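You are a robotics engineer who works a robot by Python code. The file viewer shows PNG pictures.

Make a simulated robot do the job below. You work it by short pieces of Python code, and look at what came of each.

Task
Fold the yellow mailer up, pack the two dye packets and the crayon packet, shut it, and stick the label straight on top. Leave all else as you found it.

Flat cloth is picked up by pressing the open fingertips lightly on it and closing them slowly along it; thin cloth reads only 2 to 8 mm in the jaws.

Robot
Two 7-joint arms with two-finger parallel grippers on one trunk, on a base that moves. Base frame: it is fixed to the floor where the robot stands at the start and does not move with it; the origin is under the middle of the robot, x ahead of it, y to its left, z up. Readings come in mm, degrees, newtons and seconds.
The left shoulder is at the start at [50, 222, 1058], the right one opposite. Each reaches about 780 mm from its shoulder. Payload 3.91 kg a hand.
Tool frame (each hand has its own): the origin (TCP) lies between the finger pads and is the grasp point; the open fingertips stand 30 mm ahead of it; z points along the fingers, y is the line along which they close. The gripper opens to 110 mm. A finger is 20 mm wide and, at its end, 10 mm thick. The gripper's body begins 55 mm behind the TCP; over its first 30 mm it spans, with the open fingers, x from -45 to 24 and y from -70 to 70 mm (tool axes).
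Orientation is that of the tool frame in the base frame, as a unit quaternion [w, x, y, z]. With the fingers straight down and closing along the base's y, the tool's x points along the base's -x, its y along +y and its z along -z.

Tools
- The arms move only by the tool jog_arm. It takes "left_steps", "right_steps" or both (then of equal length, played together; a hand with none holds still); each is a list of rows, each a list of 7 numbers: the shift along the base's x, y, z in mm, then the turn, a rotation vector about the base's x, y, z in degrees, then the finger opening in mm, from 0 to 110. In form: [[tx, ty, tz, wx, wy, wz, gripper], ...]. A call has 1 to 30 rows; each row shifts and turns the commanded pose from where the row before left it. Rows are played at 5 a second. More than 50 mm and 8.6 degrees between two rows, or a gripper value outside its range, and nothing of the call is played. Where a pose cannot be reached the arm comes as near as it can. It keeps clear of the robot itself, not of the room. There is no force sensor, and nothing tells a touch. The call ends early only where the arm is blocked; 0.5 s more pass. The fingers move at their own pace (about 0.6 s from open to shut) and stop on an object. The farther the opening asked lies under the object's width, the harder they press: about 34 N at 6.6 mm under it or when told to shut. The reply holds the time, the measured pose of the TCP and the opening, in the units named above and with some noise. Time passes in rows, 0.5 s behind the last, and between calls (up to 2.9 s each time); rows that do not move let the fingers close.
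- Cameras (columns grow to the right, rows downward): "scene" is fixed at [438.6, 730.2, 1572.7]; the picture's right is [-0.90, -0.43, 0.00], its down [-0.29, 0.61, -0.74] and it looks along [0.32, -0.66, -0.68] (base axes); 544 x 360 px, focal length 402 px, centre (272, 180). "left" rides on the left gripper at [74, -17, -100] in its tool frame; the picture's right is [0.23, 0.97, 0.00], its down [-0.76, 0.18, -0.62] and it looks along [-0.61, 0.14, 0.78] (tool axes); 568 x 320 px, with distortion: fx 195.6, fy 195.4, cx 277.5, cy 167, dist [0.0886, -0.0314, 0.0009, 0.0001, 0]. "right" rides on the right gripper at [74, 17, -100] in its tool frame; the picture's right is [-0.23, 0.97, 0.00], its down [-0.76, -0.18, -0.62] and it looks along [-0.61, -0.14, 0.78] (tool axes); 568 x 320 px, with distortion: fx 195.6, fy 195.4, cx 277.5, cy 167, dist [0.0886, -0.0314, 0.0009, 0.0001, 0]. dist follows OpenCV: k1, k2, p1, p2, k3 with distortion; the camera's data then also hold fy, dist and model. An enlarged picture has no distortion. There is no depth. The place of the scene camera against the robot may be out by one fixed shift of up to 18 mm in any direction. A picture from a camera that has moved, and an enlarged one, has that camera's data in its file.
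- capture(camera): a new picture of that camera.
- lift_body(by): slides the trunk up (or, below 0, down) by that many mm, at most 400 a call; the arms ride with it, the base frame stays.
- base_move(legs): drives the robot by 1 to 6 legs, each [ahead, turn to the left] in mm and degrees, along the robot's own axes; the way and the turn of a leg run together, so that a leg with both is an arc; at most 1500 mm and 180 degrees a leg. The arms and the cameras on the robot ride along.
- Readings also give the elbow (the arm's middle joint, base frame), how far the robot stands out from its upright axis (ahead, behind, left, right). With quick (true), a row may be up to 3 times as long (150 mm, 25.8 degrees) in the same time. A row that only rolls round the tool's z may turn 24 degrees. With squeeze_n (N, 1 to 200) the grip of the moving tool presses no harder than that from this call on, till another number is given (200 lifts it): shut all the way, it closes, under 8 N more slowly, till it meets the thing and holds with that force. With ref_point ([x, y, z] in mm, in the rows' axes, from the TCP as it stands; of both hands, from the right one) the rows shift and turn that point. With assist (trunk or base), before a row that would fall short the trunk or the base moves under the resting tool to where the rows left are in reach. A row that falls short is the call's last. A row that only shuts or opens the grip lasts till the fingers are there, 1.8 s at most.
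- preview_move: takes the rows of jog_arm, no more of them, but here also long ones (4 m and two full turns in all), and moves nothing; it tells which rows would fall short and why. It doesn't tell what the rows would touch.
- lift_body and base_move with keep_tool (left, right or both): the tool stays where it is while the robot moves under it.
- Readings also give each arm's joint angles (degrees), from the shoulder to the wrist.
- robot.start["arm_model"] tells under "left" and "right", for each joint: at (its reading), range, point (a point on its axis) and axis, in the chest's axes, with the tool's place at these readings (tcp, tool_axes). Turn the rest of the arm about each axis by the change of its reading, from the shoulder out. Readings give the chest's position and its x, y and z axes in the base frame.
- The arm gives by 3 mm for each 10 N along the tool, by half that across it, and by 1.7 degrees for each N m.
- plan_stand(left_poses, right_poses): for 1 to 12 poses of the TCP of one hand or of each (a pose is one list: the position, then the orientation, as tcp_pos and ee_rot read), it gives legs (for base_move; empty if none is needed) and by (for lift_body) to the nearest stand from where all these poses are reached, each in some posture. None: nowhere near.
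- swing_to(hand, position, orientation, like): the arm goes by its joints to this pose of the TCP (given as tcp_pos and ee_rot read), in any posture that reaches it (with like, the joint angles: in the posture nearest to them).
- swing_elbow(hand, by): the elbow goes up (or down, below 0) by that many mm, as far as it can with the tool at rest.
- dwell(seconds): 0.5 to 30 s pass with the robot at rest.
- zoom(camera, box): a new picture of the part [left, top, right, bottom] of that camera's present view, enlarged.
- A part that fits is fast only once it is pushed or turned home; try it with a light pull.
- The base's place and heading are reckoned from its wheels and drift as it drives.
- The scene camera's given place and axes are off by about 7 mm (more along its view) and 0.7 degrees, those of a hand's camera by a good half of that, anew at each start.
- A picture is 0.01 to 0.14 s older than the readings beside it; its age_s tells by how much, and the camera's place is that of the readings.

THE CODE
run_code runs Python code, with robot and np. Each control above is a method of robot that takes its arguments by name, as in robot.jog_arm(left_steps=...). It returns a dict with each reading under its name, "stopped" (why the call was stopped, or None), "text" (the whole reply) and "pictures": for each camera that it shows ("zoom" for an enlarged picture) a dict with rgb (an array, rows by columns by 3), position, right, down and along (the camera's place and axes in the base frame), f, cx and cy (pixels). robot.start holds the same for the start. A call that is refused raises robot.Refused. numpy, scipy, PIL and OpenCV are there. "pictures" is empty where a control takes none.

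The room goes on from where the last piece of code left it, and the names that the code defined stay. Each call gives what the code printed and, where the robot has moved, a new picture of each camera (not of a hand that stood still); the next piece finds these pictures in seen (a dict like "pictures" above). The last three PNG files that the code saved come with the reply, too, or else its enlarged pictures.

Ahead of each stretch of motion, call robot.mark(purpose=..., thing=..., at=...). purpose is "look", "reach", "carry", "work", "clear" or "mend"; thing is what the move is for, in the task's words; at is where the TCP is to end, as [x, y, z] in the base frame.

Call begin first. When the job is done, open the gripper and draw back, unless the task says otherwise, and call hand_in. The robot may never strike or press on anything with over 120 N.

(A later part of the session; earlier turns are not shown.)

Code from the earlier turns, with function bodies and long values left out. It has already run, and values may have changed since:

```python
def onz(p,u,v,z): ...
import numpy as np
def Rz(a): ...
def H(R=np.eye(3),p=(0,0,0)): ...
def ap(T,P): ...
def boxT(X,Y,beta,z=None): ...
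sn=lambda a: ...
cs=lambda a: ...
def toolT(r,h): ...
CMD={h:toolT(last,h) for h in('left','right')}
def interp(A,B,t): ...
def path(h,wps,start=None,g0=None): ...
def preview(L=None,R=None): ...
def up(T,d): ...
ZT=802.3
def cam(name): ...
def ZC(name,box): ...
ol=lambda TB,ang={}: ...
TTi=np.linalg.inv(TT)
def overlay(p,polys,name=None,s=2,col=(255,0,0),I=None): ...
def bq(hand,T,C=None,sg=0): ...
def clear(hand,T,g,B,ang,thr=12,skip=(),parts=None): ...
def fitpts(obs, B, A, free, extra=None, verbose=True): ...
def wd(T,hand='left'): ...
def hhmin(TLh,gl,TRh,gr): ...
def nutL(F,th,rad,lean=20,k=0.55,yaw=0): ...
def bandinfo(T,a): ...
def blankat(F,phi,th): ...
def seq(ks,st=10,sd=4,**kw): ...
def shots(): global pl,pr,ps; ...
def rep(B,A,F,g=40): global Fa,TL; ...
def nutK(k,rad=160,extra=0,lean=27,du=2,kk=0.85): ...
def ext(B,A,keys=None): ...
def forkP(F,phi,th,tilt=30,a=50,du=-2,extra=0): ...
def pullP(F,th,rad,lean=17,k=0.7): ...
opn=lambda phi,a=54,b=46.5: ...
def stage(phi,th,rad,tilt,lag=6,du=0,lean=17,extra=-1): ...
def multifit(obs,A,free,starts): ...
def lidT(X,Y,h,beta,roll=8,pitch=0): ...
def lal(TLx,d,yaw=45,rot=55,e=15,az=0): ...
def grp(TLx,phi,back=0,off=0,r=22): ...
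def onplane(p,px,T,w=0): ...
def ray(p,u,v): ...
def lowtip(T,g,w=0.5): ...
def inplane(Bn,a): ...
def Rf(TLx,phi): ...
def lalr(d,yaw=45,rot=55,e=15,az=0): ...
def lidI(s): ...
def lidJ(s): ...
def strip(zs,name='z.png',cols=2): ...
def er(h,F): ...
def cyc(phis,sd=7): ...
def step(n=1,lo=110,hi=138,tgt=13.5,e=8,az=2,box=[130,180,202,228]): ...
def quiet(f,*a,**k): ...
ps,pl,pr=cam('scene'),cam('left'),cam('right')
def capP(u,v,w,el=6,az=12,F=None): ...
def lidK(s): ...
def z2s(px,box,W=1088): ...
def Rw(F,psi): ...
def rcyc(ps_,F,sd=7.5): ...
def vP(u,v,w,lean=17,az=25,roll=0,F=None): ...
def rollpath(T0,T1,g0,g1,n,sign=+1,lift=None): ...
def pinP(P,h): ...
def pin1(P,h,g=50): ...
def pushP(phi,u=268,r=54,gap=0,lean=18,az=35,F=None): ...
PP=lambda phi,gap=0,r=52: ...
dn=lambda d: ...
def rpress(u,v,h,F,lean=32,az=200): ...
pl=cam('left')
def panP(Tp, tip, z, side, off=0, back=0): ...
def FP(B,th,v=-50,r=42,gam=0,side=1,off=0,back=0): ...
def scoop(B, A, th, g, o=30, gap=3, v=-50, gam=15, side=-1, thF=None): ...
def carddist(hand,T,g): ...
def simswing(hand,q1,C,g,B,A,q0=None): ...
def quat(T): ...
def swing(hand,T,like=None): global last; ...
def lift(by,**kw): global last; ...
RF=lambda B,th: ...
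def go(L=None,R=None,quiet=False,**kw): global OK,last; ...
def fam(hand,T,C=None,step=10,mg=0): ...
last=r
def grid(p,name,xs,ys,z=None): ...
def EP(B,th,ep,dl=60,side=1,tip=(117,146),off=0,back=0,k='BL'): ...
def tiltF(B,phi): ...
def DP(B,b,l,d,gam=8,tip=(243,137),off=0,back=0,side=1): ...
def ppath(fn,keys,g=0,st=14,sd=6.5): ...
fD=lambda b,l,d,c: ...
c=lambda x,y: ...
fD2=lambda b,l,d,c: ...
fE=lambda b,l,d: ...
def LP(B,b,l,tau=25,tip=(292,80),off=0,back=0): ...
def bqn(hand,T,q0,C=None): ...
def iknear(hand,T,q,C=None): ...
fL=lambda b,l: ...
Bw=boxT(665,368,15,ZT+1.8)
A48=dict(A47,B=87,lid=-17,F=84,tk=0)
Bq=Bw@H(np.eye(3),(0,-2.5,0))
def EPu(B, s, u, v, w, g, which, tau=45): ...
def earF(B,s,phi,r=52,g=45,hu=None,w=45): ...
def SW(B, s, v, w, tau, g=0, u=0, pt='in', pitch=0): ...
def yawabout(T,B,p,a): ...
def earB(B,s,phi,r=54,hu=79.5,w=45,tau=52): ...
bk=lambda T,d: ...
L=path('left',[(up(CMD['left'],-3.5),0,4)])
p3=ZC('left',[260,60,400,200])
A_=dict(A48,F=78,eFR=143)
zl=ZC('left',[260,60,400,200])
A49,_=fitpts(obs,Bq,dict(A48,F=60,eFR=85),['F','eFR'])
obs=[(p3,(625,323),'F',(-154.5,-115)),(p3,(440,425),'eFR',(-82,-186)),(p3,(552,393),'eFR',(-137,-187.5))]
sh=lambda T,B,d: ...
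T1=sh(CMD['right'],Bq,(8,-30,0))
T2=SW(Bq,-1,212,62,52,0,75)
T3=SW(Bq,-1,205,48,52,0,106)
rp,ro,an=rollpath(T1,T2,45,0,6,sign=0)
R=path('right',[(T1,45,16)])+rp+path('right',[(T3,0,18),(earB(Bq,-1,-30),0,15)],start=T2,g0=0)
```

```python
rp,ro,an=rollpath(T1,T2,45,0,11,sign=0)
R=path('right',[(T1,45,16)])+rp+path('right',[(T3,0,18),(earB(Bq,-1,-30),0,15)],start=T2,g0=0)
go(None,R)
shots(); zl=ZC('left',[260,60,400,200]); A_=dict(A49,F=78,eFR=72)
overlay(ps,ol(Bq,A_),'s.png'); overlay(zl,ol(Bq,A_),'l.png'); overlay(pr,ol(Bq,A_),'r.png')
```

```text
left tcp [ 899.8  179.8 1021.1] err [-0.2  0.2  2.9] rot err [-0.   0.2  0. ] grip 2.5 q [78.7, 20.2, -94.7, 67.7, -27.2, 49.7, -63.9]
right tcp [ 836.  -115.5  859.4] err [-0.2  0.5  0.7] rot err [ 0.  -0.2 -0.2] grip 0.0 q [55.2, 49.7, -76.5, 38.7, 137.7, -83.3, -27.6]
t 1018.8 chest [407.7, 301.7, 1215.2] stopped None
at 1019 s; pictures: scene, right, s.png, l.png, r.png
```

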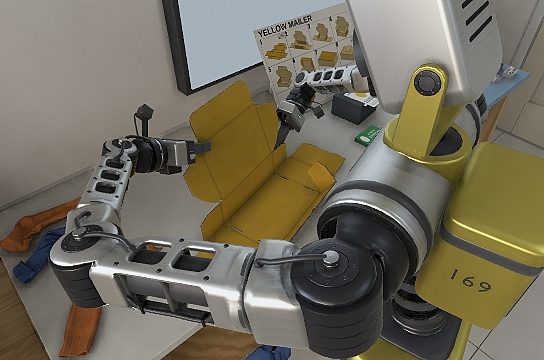

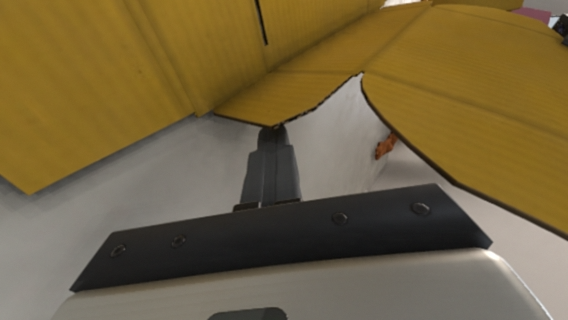

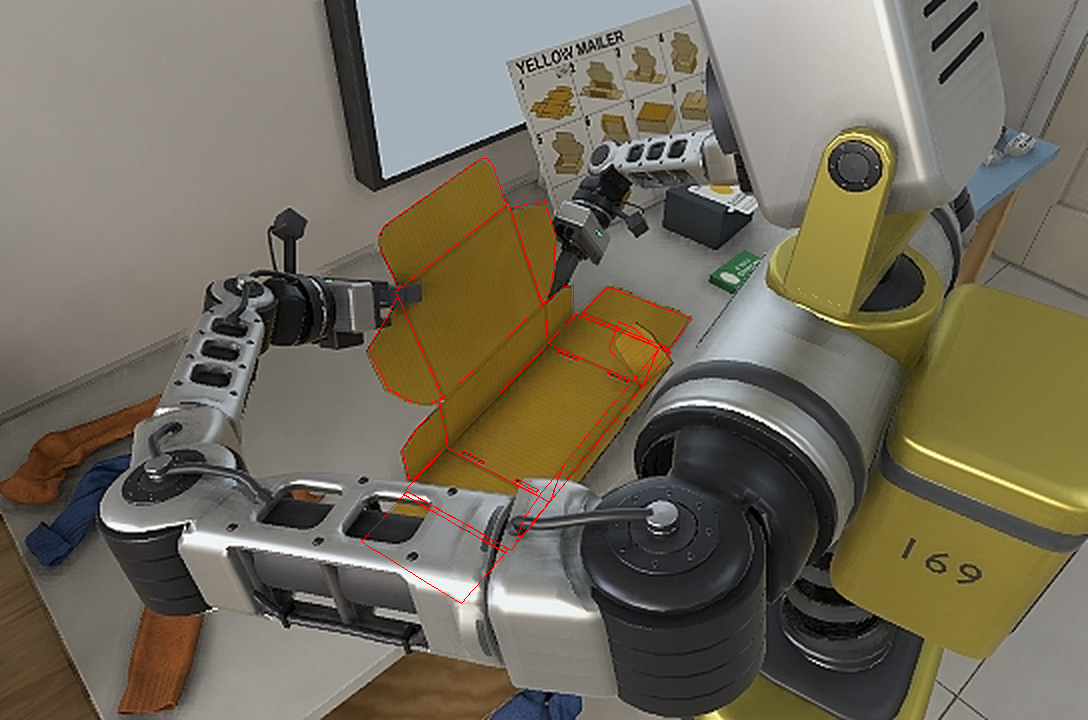

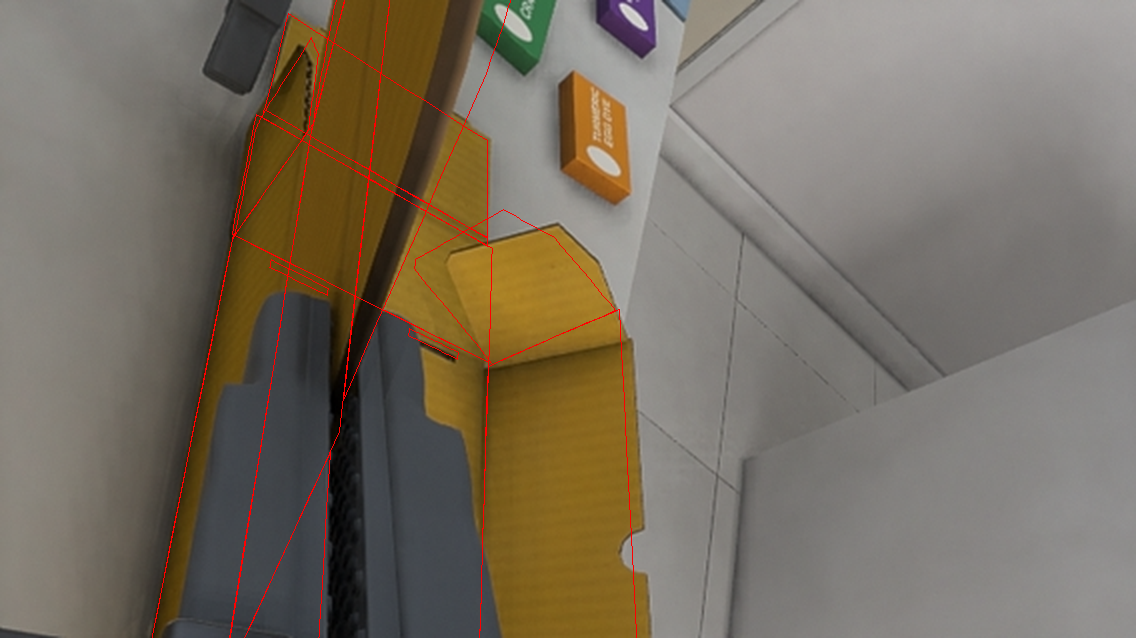

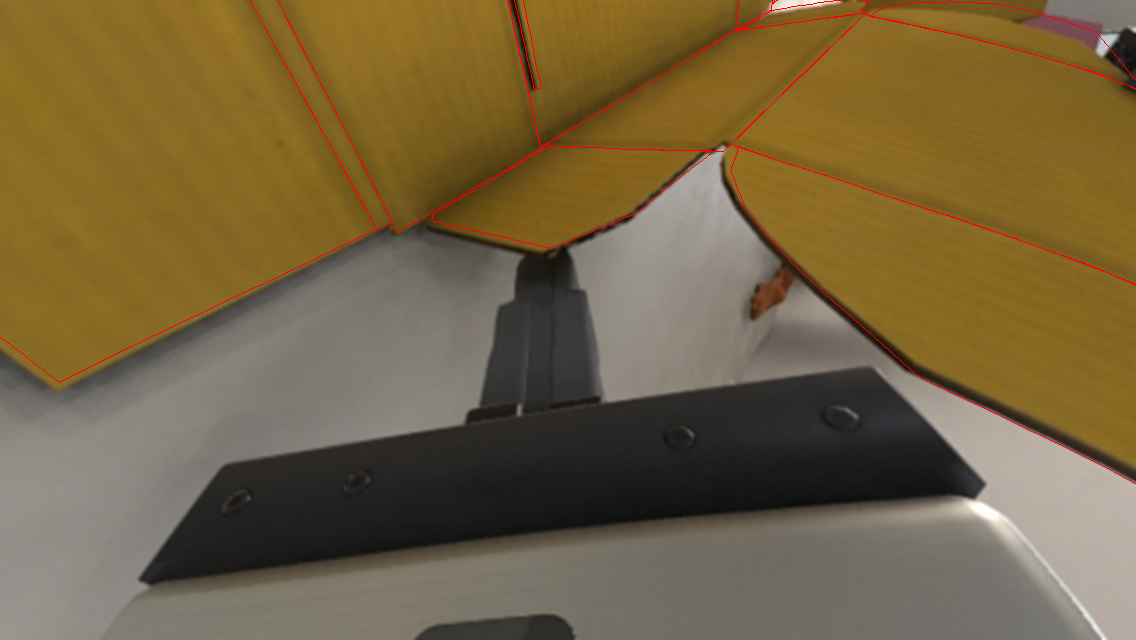

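```python
R=ppath(lambda p:earB(Bq,-1,p),[(-30,),(138,)],g=0,st=11); R+=[R[-1]]*8
R2=ppath(lambda p:earB(Bq,-1,p),[(138,),(40,)],g=0,st=11)
print(len(R)); preview(None,R)
robot.mark(purpose='work',thing='right back ear of the yellow mailer',at=R[-1][0][:3,3].tolist())
go(None,R); print(er('left',Bw))
p1=ZC('scene',[240,110,360,230]); p2=cam('right')
if OK: go(None,R2)
shots(); zs=ZC('scene',[240,110,360,230]); overlay(p1,ol(Bq,dict(A49,eBR=145)),'l.png')
A_=dict(A49,eBR=75); overlay(zs,ol(Bq,A_),'s.png'); overlay(pr,ol(Bq,A_),'r.png')
```

```text
23
preview 23 rows: every row is in reach
left tcp [ 899.7  180.1 1020.8] err [-0.3  0.5  2.6] rot err [-0.1  0.3 -0.1] grip 2.5 q [78.6, 20.1, -94.6, 67.5, -27.2, 50.0, -64.0]
right tcp [778.7 -19.2 856.6] err [ 0.6  0.9 -2.1] rot err [-0.2 -0.1 -0.1] grip 0.0 q [43.7, 69.7, -78.0, 88.9, 139.4, -44.2, -8.6]
t 1023.5 chest [407.7, 301.7, 1215.3] stopped None
(array([-0.4,  0.5,  2.6]), array([-0.1,  0.3, -0.1]), 2.5)
left tcp [ 899.9  180.2 1020.8] err [-0.1  0.6  2.6] rot err [-0.1  0.3 -0.1] grip 2.5 q [78.6, 20.2, -94.6, 67.5, -27.2, 49.9, -64.0]
right tcp [ 775.4 -102.1  858.7] err [-0.3  0.7 -0. ] rot err [ 0.3  0.1 -0.2] grip 0.0 q [46.4, 64.2, -74.0, 63.8, 139.6, -73.1, -24.3]
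t 1025.7 chest [407.8, 301.8, 1215.3] stopped None
at 1026 s; pictures: scene, right, l.png, s.png, r.png
```

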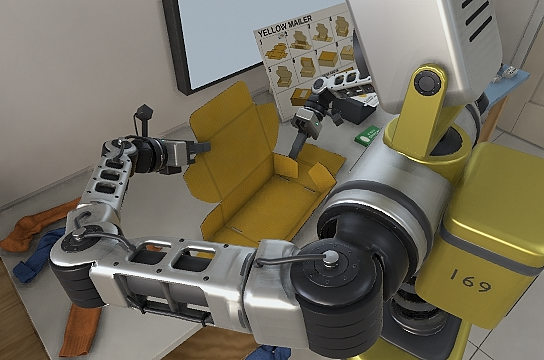

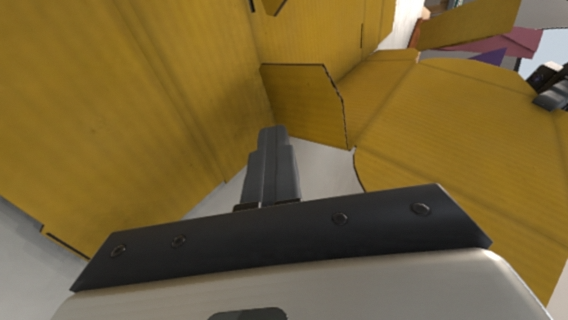

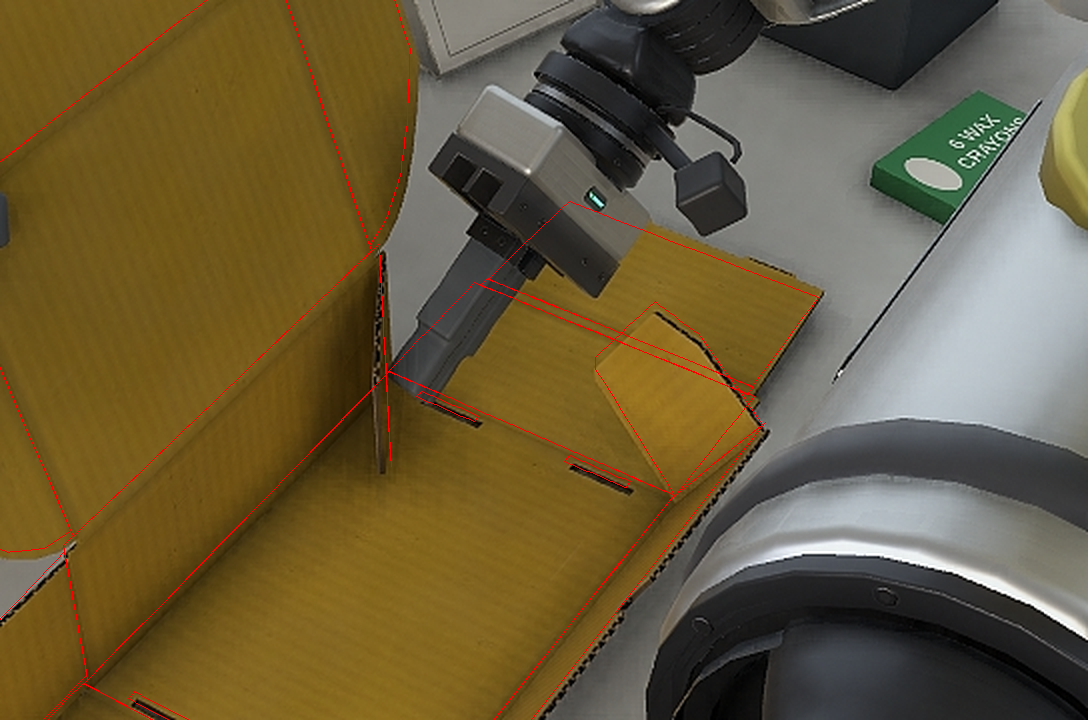

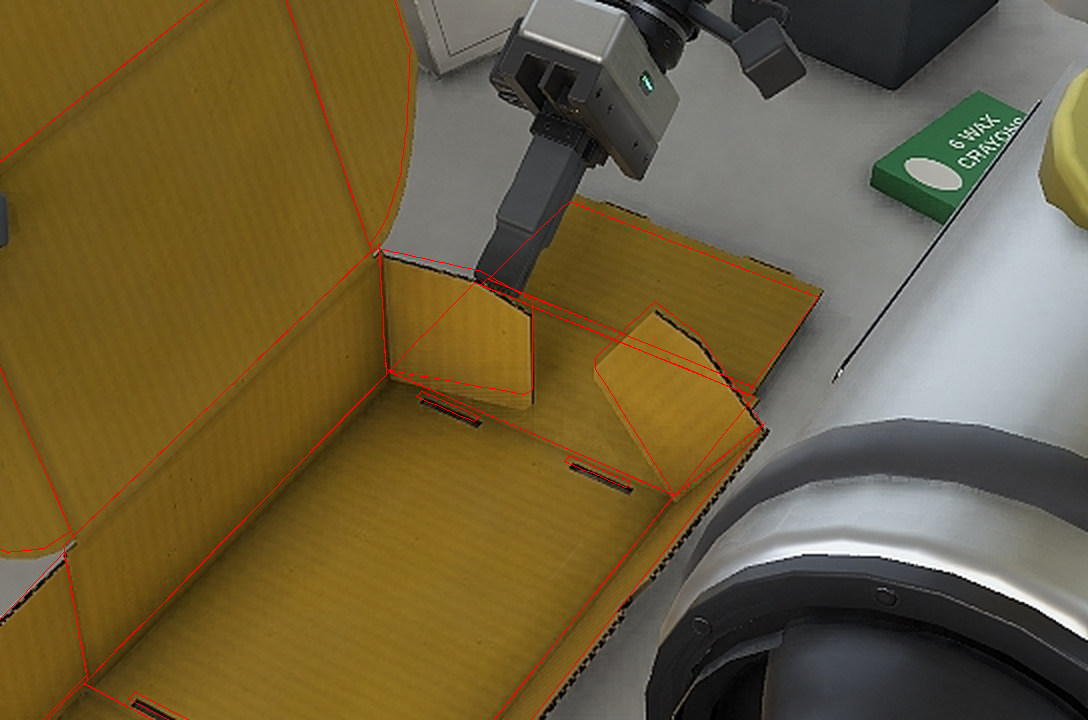

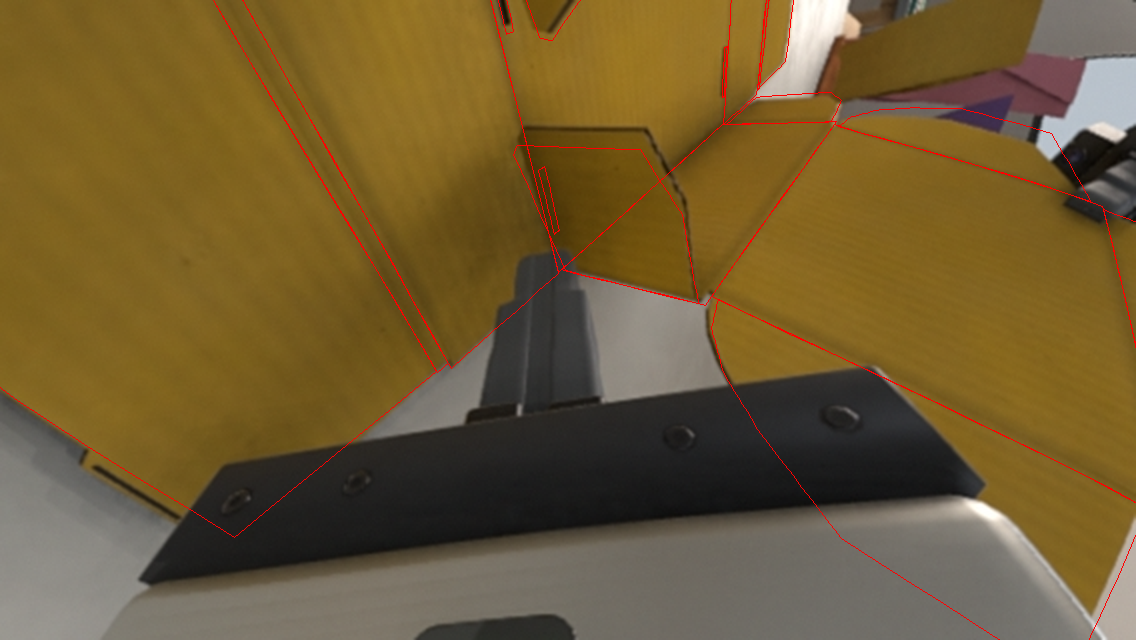

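```python
A49['eBR']=79
for (X_,Y_,be) in((665,368,15),(705,355,15),(710,340,10),(700,345,20)):
  B_=boxT(X_,Y_,be,ZT+1.8); TL_=LP(B_,87,-17,25); print('box',X_,Y_,be,'L',round(wd(TL_)),bqn('left',TL_,last['left_joint angles']))
  for side in(1,-1):
    for dl in(0,-20):
      out=[]
      for ep in(0,-45,-90):
        T=EP(B_,88,ep,dl,side,(122,152),k='FL'); out.append((bq('right',T,None,-1),clear('right',T,3,B_,dict(A49,F=88,eFL=ep),10,skip=('eFL',)),round(hhmin(TL_,3,T,3))))
      print('  side',side,'dl',dl,'cam',np.round((np.linalg.inv(B_)@EP(B_,88,0,dl,side,k='FL'))[:3,0],1),out)
```

```text
box 665 368 15 L 509 (43, [77, 20, -91, 67, -32, 51, -62])
  side 1 dl 0 cam [0. 1. 0.] [((14, [98, 6, -128, 116, 78, -54, -158]), [], 91), ((22, [65, 21, -100, 121, 59, -87, 149]), [], 105), ((17, [91, 15, -125, 126, 66, -63, 118]), [], 138)]
  side 1 dl -20 cam [-0.   0.9  0.3] [((16, [94, 23, -130, 123, 57, -38, -156]), [], 102), ((26, [86, 26, -120, 118, 84, -49, 135]), [], 97), ((29, [85, 21, -117, 113, 93, -65, 88]), [], 72)]
  side -1 dl 0 cam [-0. -1.  0.] [((25, [91, 11, -121, 116, 74, -62, 20]), [], 91), ((22, [90, 12, -123, 121, 70, -63, -19]), [], 110), ((17, [91, 15, -125, 126, 66, -63, -62]), [], 107)]
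  side -1 dl -20 cam [ 0.  -0.9 -0.3] [((20, [86, 28, -122, 123, 58, -46, 17]), [], 94), ((26, [86, 26, -120, 118, 84, -49, -45]), [], 97), ((29, [85, 21, -117, 113, 93, -65, -92]), [], 72)]
box 705 355 15 L 548 (33, [77, 10, -89, 50, -31, 58, -65])
  side 1 dl 0 cam [0. 1. 0.] [((6, [106, 5, -137, 113, 86, -42, -165]), [], 91), ((25, [77, 24, -109, 119, 66, -76, 145]), [], 105), ((20, [87, 25, -120, 124, 67, -67, 105]), [], 138)]
  side 1 dl -20 cam [-0.   0.9  0.3] [((22, [22, 26, -47, 119, 45, -93, 150]), [], 102), ((25, [89, 29, -122, 113, 92, -48, 123]), [], 97), ((28, [87, 25, -118, 108, 97, -65, 79]), [], 72)]
  side -1 dl 0 cam [-0. -1.  0.] [((31, [86, 19, -116, 113, 73, -67, 9]), [], 91), ((25, [85, 21, -117, 119, 69, -68, -31]), [], 110), ((20, [87, 25, -120, 124, 67, -67, -75]), [], 107)]
  side -1 dl -20 cam [ 0.  -0.9 -0.3] [((25, [80, 36, -113, 119, 65, -49, 0]), [], 94), ((25, [89, 29, -122, 113, 92, -48, -57]), [], 97), ((28, [87, 25, -118, 108, 97, -65, -101]), [], 72)]
box 710 340 10 L 579 (19, [78, -4, -91, 26, -26, 71, -72])
  side 1 dl 0 cam [-0.  1.  0.] [((7, [106, 6, -138, 111, 88, -42, -165]), [], 91), ((26, [69, 27, -99, 117, 62, -83, 144]), [], 105), ((21, [88, 26, -120, 122, 68, -66, 107]), [], 138)]
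  side 1 dl -20 cam [-0.   0.9  0.3] [((19, [22, 27, -46, 118, 45, -92, 153]), [], 102), ((32, [81, 34, -112, 112, 87, -55, 125]), [], 97), ((27, [88, 26, -119, 107, 99, -63, 80]), [], 72)]
  side -1 dl 0 cam [ 0. -1.  0.] [((30, [87, 21, -116, 111, 74, -66, 10]), [], 91), ((26, [86, 22, -117, 117, 71, -67, -29]), [], 110), ((21, [88, 26, -120, 122, 68, -66, -73]), [], 107)]
  side -1 dl -20 cam [ 0.  -0.9 -0.3] [((25, [81, 37, -114, 118, 65, -48, 4]), [], 94), ((32, [81, 34, -112, 112, 87, -55, -55]), [], 97), ((27, [88, 26, -119, 107, 99, -63, -100]), [], 72)]
box 700 345 20 L 516 (39, [76, 17, -90, 65, -34, 46, -58])
  side 1 dl 0 cam [-0.  1.  0.] [((7, [107, 6, -139, 118, 80, -42, -164]), [], 91), ((19, [94, 19, -127, 124, 69, -59, 151]), [], 105), ((15, [95, 23, -131, 128, 66, -58, 107]), [], 138)]
  side 1 dl -20 cam [-0.   0.9  0.3] [((21, [26, 35, -55, 123, 51, -87, 151]), [], 102), ((27, [81, 36, -113, 117, 86, -57, 119]), [], 97), ((26, [88, 27, -120, 113, 95, -65, 77]), [], 72)]
  side -1 dl 0 cam [ 0. -1.  0.] [((25, [86, 22, -117, 118, 70, -67, 7]), [], 91), ((19, [94, 19, -127, 124, 69, -59, -29]), [], 110), ((15, [95, 23, -131, 128, 66, -58, -73]), [], 107)]
  side -1 dl -20 cam [ 0.  -0.9 -0.3] [((21, [90, 35, -126, 123, 66, -40, 1]), [], 94), ((27, [81, 36, -113, 117, 86, -57, -61]), [], 97), ((26, [88, 27, -120, 113, 95, -65, -103]), [], 72)]
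at 1026 s; pictures: none, as the robot has not moved
```

```python
for th in(62,68,75):
  for dl in(0,-15,-25):
    for back in(0,45):
        T=EP(Bq,th,0,dl,-1,(120,155),back=back,k='FL'); print(th,dl,back,round(wd(T,'right')),bq('right',T,None,-1),clear('right',T,30,Bq,dict(A49,F=60),10,skip=('eFL',)),ap(TTi@T,(0,0,-190)).round())
print(last['right_joint angles'])
```

```text
62 0 0 300 (17, [84, -1, -129, 126, 41, -85, 53]) [] [ 432.  463. 1036.]
62 0 45 270 (10, [97, -10, -129, 133, 51, -81, 64]) [] [ 411.  458. 1076.]
62 -15 0 270 (10, [86, 8, -136, 133, 20, -74, 56]) [] [ 450.  409. 1030.]
62 -15 45 228 (1, [109, -14, -145, 142, 24, -67, 87]) [] [ 433.  393. 1068.]
62 -25 0 263 (9, [79, 22, -136, 135, 4, -67, 49]) [] [ 465.  376. 1018.]
62 -25 45 218 None [] [ 452.  353. 1054.]
68 0 0 304 (18, [89, 1, -128, 125, 48, -76, 49]) [] [ 456.  470. 1048.]
68 0 45 275 (12, [103, -6, -128, 132, 57, -70, 58]) [] [ 440.  466. 1090.]
68 -15 0 274 (11, [84, 16, -130, 132, 27, -69, 45]) [] [ 473.  416. 1041.]
68 -15 45 234 (3, [110, -4, -142, 141, 28, -58, 76]) [] [ 461.  400. 1081.]
68 -25 0 267 (10, [84, 23, -135, 134, 12, -58, 48]) [] [ 488.  382. 1029.]
68 -25 45 224 (1, [97, 19, -142, 143, 11, -58, 61]) [] [ 478.  360. 1067.]
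75 0 0 315 (20, [86, 8, -122, 123, 54, -74, 37]) [] [ 485.  478. 1058.]
75 0 45 288 (14, [108, -3, -129, 129, 66, -59, 48]) [] [ 474.  475. 1102.]
75 -15 0 285 (14, [88, 18, -129, 130, 37, -59, 41]) [] [ 502.  423. 1051.]
75 -15 45 249 (6, [110, 7, -139, 138, 38, -47, 61]) [] [ 494.  409. 1093.]
75 -25 0 278 (12, [89, 24, -134, 131, 23, -48, 45]) [] [ 515.  389. 1038.]
75 -25 45 239 (4, [104, 21, -142, 140, 20, -44, 58]) [] [ 509.  368. 1078.]
[46.4, 64.2, -74.0, 63.8, 139.6, -73.1, -24.3]
at 1026 s; pictures: none, as the robot has not moved
```

```python
fR=lambda B,th,ep,back=0: EP(B,th,ep,0,-1,(120,155),back=back,k='FL')
Ta=sh(fR(Bq,76,0),Bq,(-13,0,-3))
T1=sh(bk(CMD['right'],45),Bq,(-15,0,45)); T2=bk(Ta,48)
Tm=interp(T1,T2,0.5); Tm[:3,3]=ap(Bq,np.array([-45,-10,165.]))
R=path('right',[(T1,0,22),(Tm,20,30,7.5),(T2,40,30,7.5)])
for T,g in R: print(clear('right',T,g,Bq,A49,16),round(hhmin(CMD['left'],3,T,g)),end=' ')
print(len(R)); preview(None,R)
print(clear('right',Ta,40,Bq,A49,20))
```

```text
[] 281 [] 287 [] 295 [] 298 [] 272 [] 243 [] 217 [] 197 [] 183 [] 174 [] 162 [] 145 [] 128 [] 116 [] 112 [] 118 [] 106 [] 103 [] 113 [] 130 20
preview 20 rows: every row is in reach
[('f+', 'eFL', 13), ('f-', 'eFL', 19)]
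at 1026 s; pictures: scene
```

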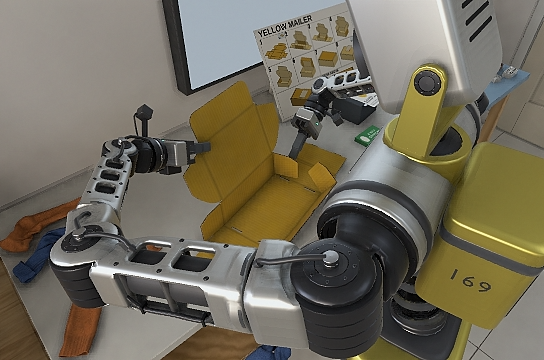

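```python
robot.mark(purpose='reach',thing='left front ear of the yellow mailer',at=Ta[:3,3].tolist())
go(None,R)
shots(); overlay(ps,ol(Bq,A49),'s.png'); overlay(pl,ol(Bq,A49),'l.png'); overlay(pr,ol(Bq,A49),'r.png')
```

```text
left tcp [ 899.9  180.1 1020.8] err [-0.1  0.5  2.6] rot err [-0.1  0.3 -0.1] grip 2.5 q [78.5, 20.2, -94.6, 67.5, -27.2, 49.8, -64.1]
right tcp [655.6 256.6 916.8] err [-0.8  0.1 -0.7] rot err [-0.1 -0.3  0.2] grip 40.1 q [66.7, 15.2, -100.1, 130.3, 49.7, -99.1, 25.6]
t 1030.2 chest [408.5, 302.0, 1216.1] stopped None
at 1030 s; pictures: scene, right, s.png, l.png, r.png
```

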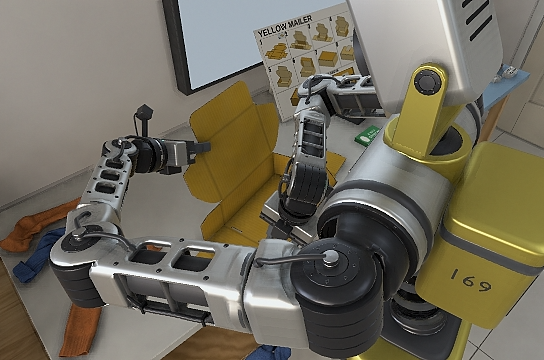

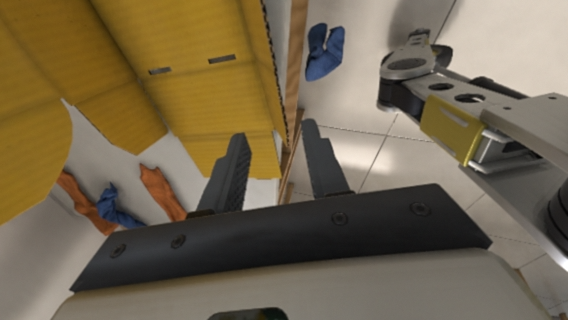

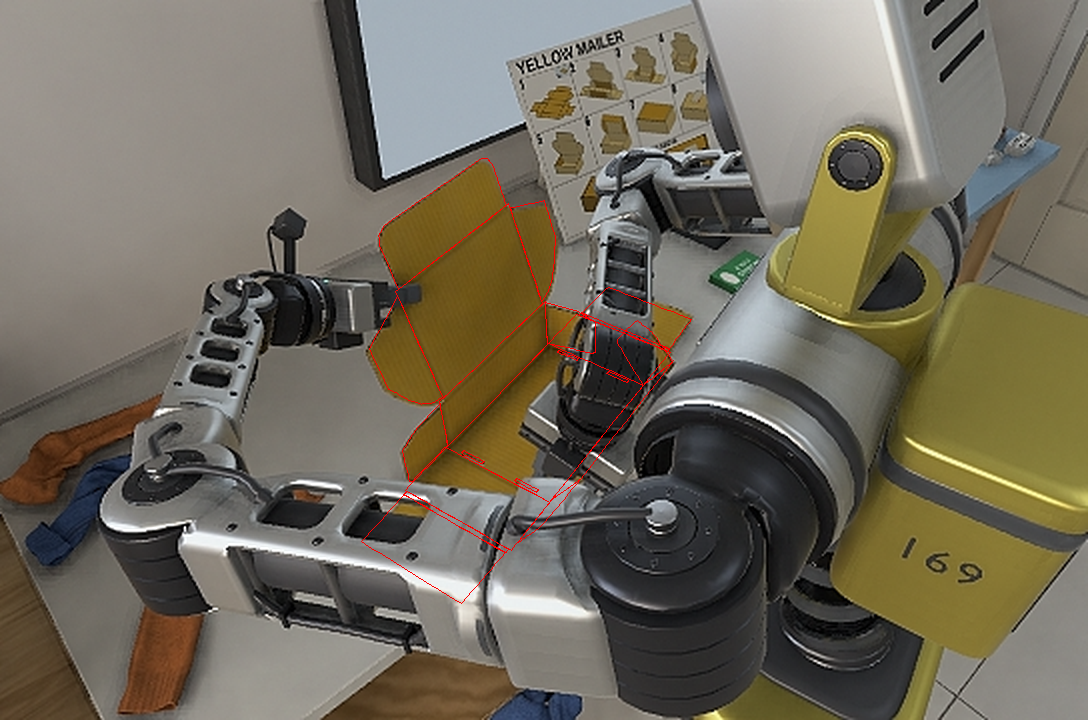

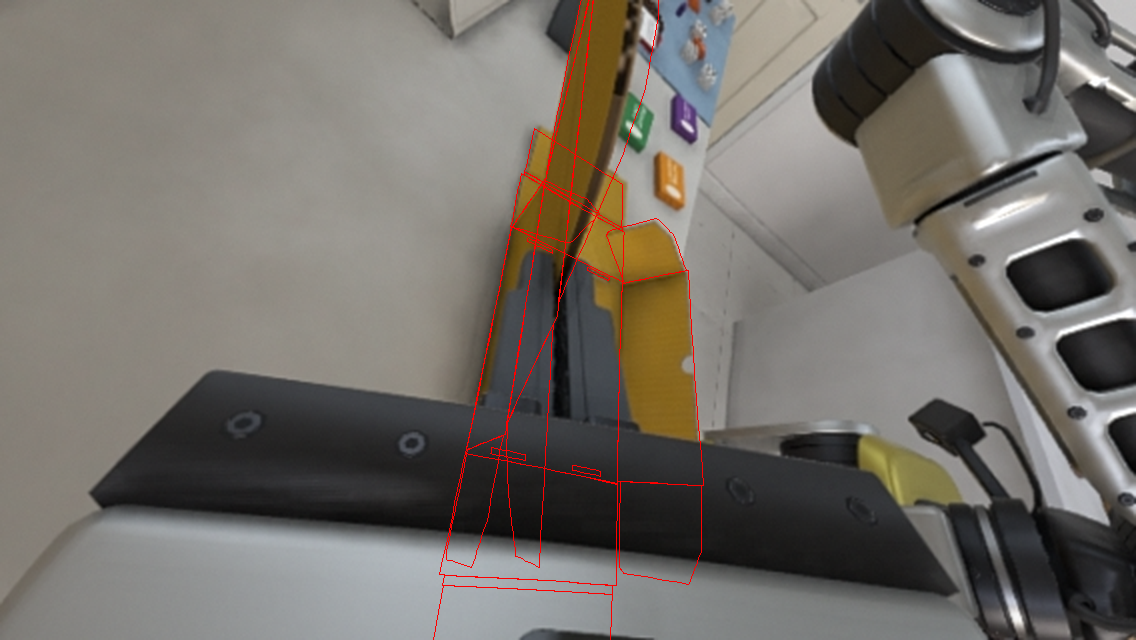

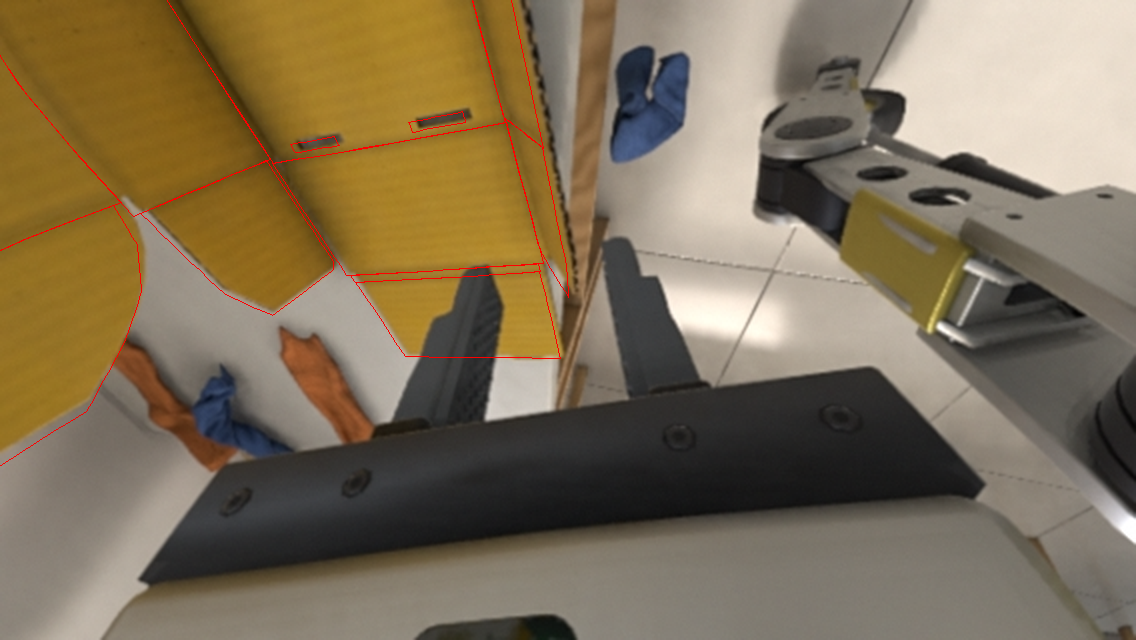

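```python
pS1=pr; zS1=ZC('right',[290,10,360,90])
for px in((635,50),(675,58),(622,155),(660,120)): print(ap(TTi,onz(pr,px[0]/2,px[1]/2,10)).round())
Bq2=Bq@H(np.eye(3),(-1.5,0,0))
R=path('right',[(sh(Ta,Bq,(-2,0,0)),36,14),(sh(fR(Bq2,76,0),Bq,(-8,0,-2)),12,4),(fR(Bq2,76,0),0,4),(None,0,9)])
R+=ppath(lambda th:fR(Bq2,th,0),[(76,),(89,)],sd=4)
preview(None,R)
robot.mark(purpose='work',thing='left front ear of the yellow mailer',at=R[-1][0][:3,3].tolist())
go(None,R); print(er('left',Bw),er('right',Bw))
shots(); A_=dict(A49,F=89); overlay(ps,ol(Bq,A_),'s.png'); overlay(pl,ol(Bq,A_),'l.png'); overlay(pr,ol(Bq,A_),'r.png')
```

```text
[560. 526.  11.]
[480. 534.  11.]
[554. 723.  11.]
[484. 643.  11.]
preview 14 rows: every row is in reach
left tcp [ 899.6  179.9 1020.9] err [-0.4  0.3  2.7] rot err [-0.   0.2  0. ] grip 2.5 q [78.5, 20.1, -94.6, 67.4, -27.2, 49.9, -64.2]
right tcp [694.4 250.5 875.5] err [-1.2 -1.  -0.6] rot err [ 0.4  0.5 -0.2] grip 2.0 q [64.8, 19.8, -96.9, 115.0, 61.3, -86.5, 8.5]
t 1033.3 chest [408.3, 301.8, 1216.2] stopped None
(array([-0.5,  0.3,  2.7]), array([-0.1,  0.2,  0. ]), 2.5) (array([-1.1, -1.1, -0.6]), array([ 0.4,  0.5, -0.2]), 2.0)
at 1033 s; pictures: scene, right, s.png, l.png, r.png
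```

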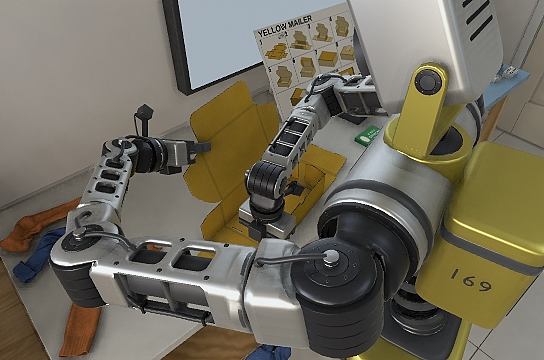

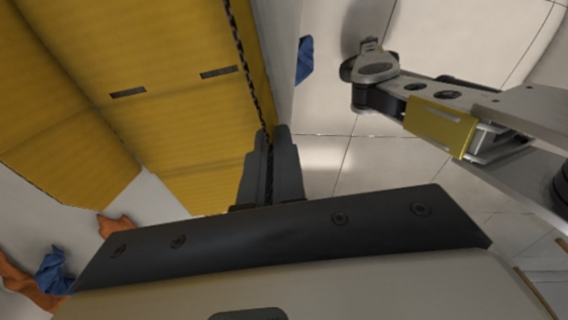

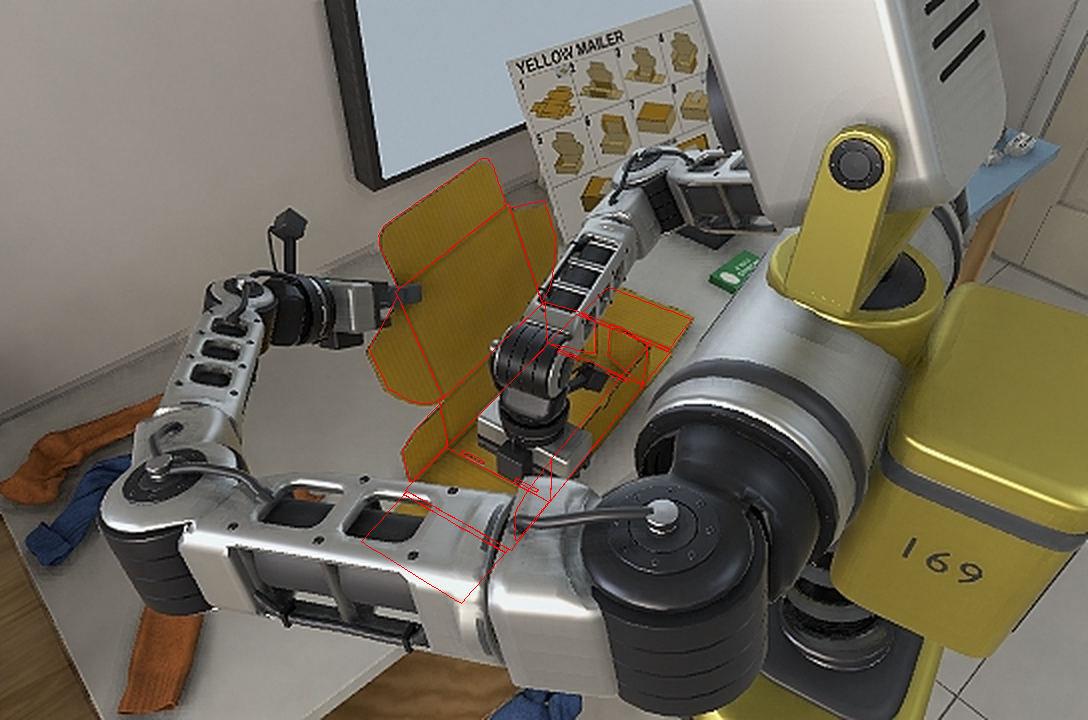

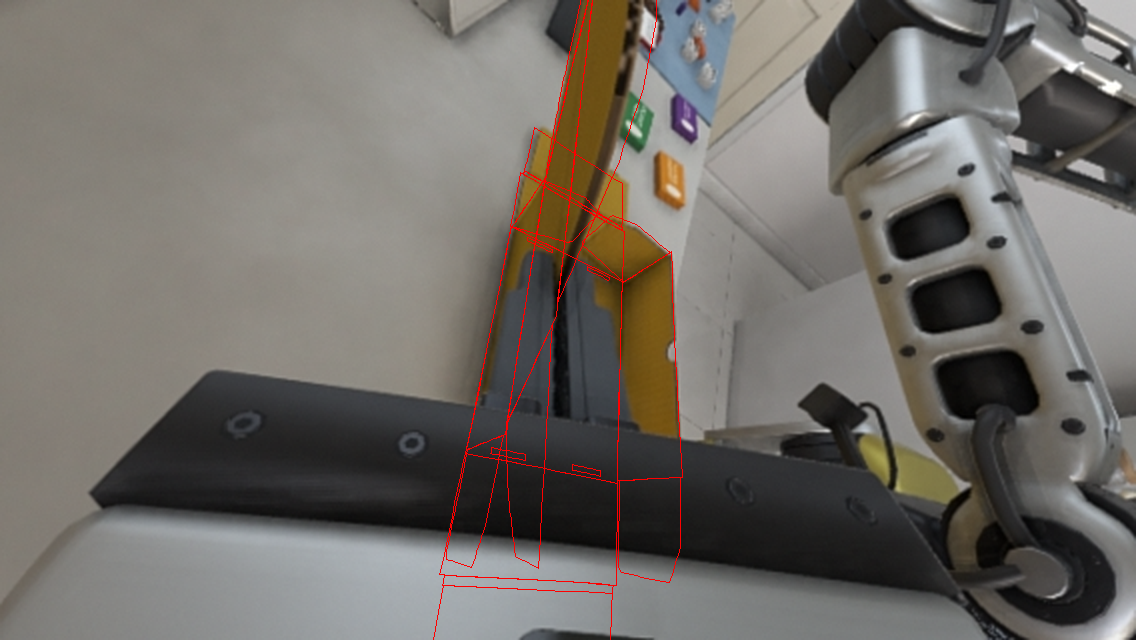

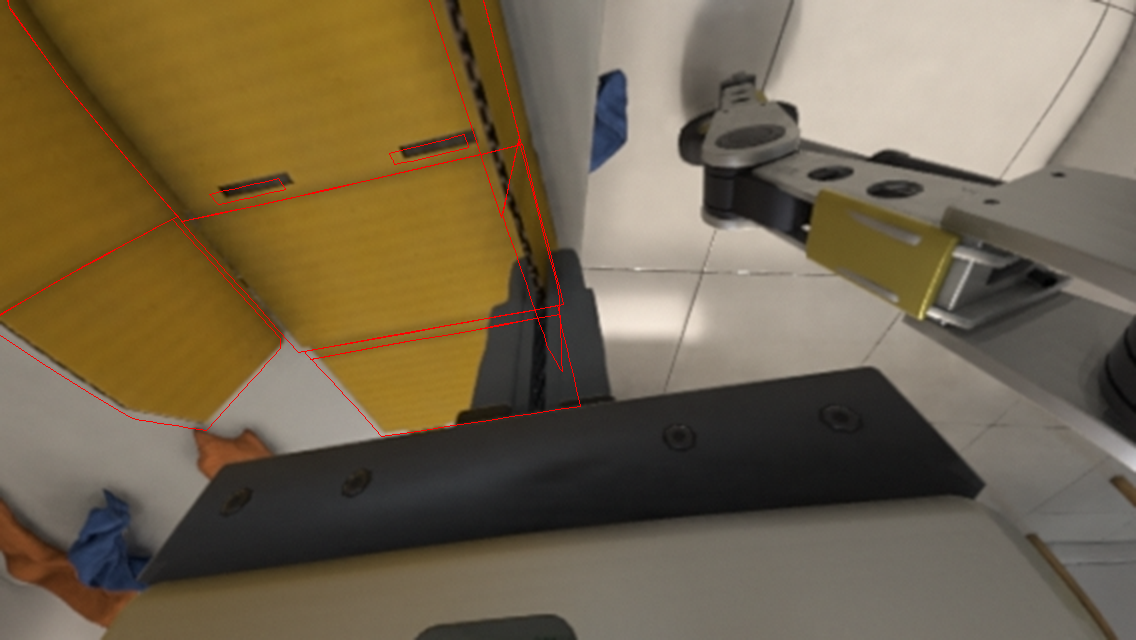

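```python
Bw2=boxT(695,362,12,ZT+1.8); dq=np.linalg.inv(Bw)@Bq2
L=[];R=[]
for k in range(0,6):
    B_=interp(Bw,Bw2,k/5); L.append((LP(B_,87,-17,25),0)); R.append((fR(B_@dq,89,0),0))
Bq2=Bw2@dq
L.append((up(LP(Bw2,87,-17,25),-3.5),0))
R+=ppath(lambda e:fR(Bq2,89,e),[(0,),(-88,)],sd=8)
preview(L,R)
robot.mark(purpose='work',thing='left front ear of the yellow mailer',at=R[-1][0][:3,3].tolist())
go(L,R); print(er('left',Bw2),er('right',Bw2))
shots(); A_=dict(A49,F=89,eFL=-88); overlay(ps,ol(Bq2,A_),'s.png'); overlay(pl,ol(Bq2,A_),'l.png'); overlay(pr,ol(Bq2,A_),'r.png')
```

```text
preview 17 rows: every row is in reach
left tcp [ 930.9  153.5 1020.5] err [ 0.9 -1.4  2.3] rot err [-0.2 -0.1 -0.2] grip 2.5 q [78.2, 8.4, -92.5, 46.2, -26.2, 61.9, -68.7]
right tcp [682.8 205.2 875.1] err [-0.6 -1.4 -0.3] rot err [0.2 0.4 0. ] grip 2.0 q [77.5, 26.3, -110.4, 122.2, 65.4, -75.0, -73.2]
t 1037.0 chest [408.3, 302.0, 1214.7] stopped None
(array([ 1.2, -1.2,  2.3]), array([-0.1, -0.1, -0.2]), 2.5) (array([-0.3, -1.5, -0.3]), array([0.2, 0.4, 0. ]), 2.0)
at 1037 s; pictures: scene, right, left, s.png, l.png, r.png
```

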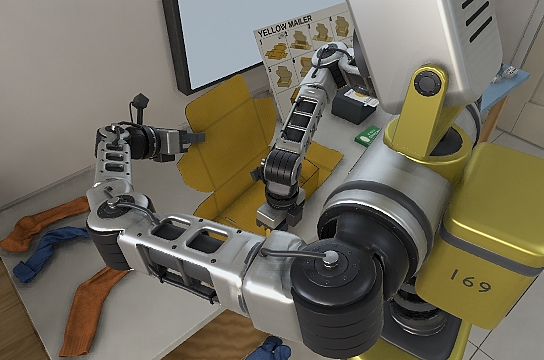

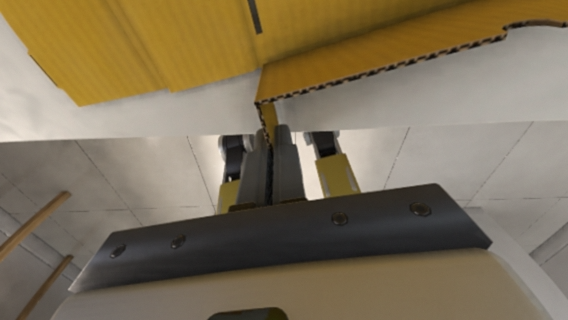

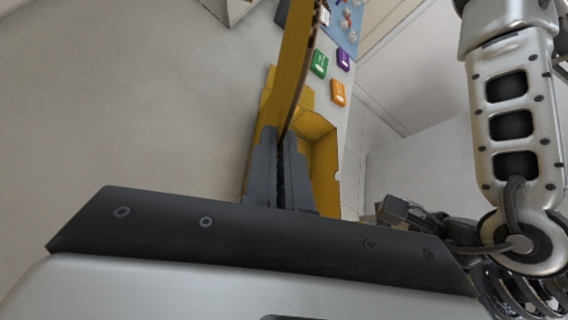

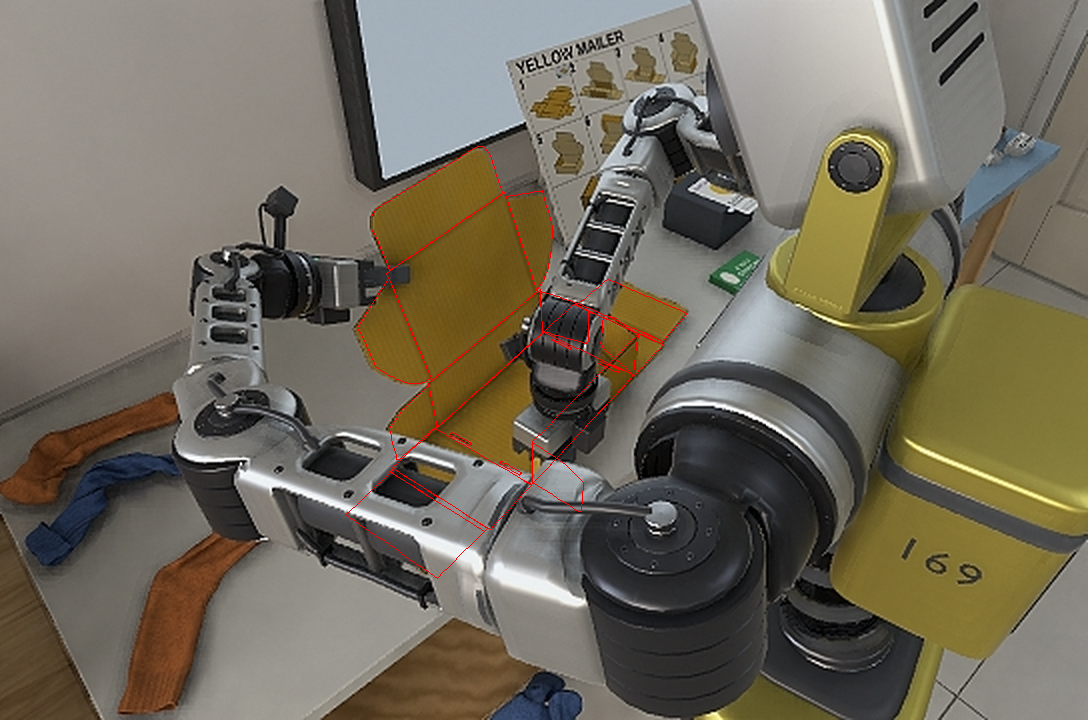

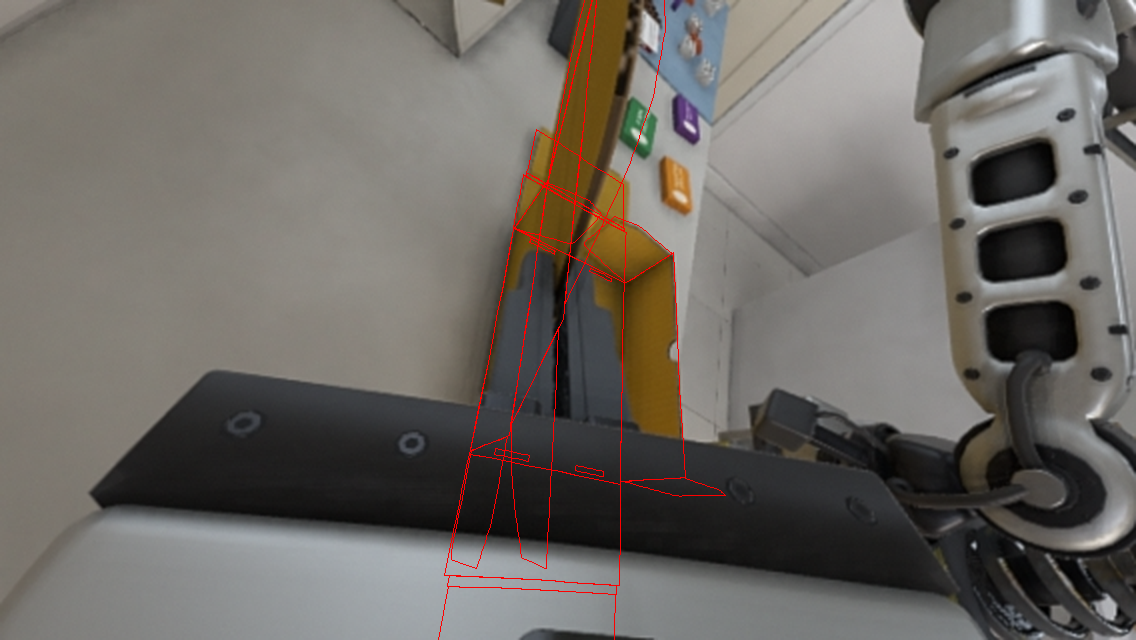

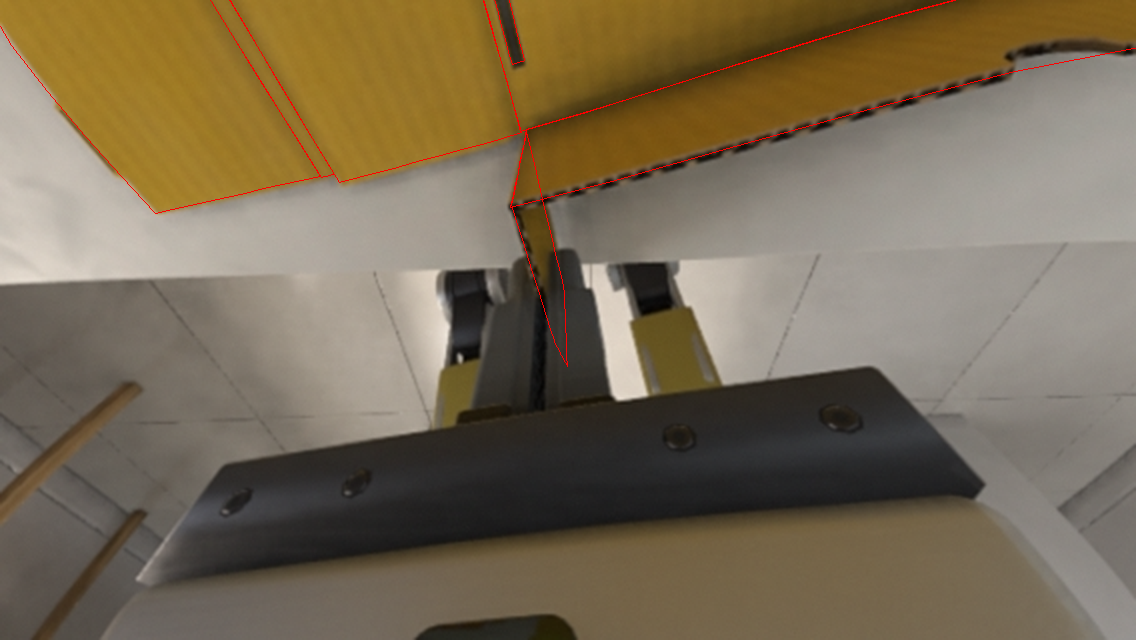

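```python
R=ppath(lambda e:fR(Bq2,89,e),[(-88,),(-120,)],sd=6.5); preview(None,R)
go(None,R); print(er('left',Bw2),er('right',Bw2))
if OK:
    go(None,ppath(lambda e:fR(Bq2,89,e),[(-120,),(-55,)],sd=8.2)); 
    robot.mark(purpose='clear',thing='left front ear of the yellow mailer',at=bk(CMD['right'],50)[:3,3].tolist())
    go(None,path('right',[(None,10,9),(None,22,9),(None,36,9),(bk(CMD['right'],50),44,17)]))
shots(); A_=dict(A49,F=85,eFL=-50); overlay(ps,ol(Bq2,A_),'s.png'); overlay(pl,ol(Bq2,A_),'l.png'); overlay(pr,ol(Bq2,A_),'r.png')
```

```text
preview 5 rows: every row is in reach
left tcp [ 931.2  153.6 1020.4] err [ 1.2 -1.3  2.2] rot err [-0.3 -0.1 -0.1] grip 2.5 q [78.2, 8.5, -92.4, 46.3, -26.2, 61.8, -68.7]
right tcp [683.8 182.6 875.2] err [-1.  -2.  -0.3] rot err [-0.   0.1  0. ] grip 2.0 q [82.2, 29.2, -115.4, 124.0, 66.2, -70.7, -105.8]
t 1038.3 chest [408.5, 302.1, 1214.7] stopped None
(array([ 1.4, -1.1,  2.2]), array([-0.2, -0.1, -0.1]), 2.5) (array([-0.6, -2.2, -0.3]), array([-0. ,  0.1,  0. ]), 2.0)
left tcp [ 931.   153.6 1020.5] err [ 1.  -1.3  2.3] rot err [-0.2 -0.  -0.2] grip 2.5 q [78.1, 8.4, -92.4, 46.1, -26.2, 62.0, -68.8]
right tcp [693.7 225.6 875.9] err [-0.6 -0.9  0.4] rot err [0.  0.3 0.1] grip 2.0 q [72.8, 23.4, -104.7, 118.2, 64.7, -79.5, -42.2]
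t 1040.4 chest [408.5, 302.1, 1215.1] stopped None
left tcp [ 931.1  153.5 1020.4] err [ 1.1 -1.4  2.2] rot err [-0.2 -0.  -0.1] grip 2.5 q [78.1, 8.4, -92.4, 46.2, -26.2, 61.9, -68.7]
right tcp [694.3 225.2 925.6] err [ 0.8 -1.5  0.1] rot err [0.3 0.2 0.1] grip 43.9 q [77.6, 24.5, -99.7, 123.1, 71.4, -84.0, -41.0]
t 1042.5 chest [408.5, 302.1, 1215.1] stopped None
at 1042 s; pictures: scene, right, s.png, l.png, r.png
```

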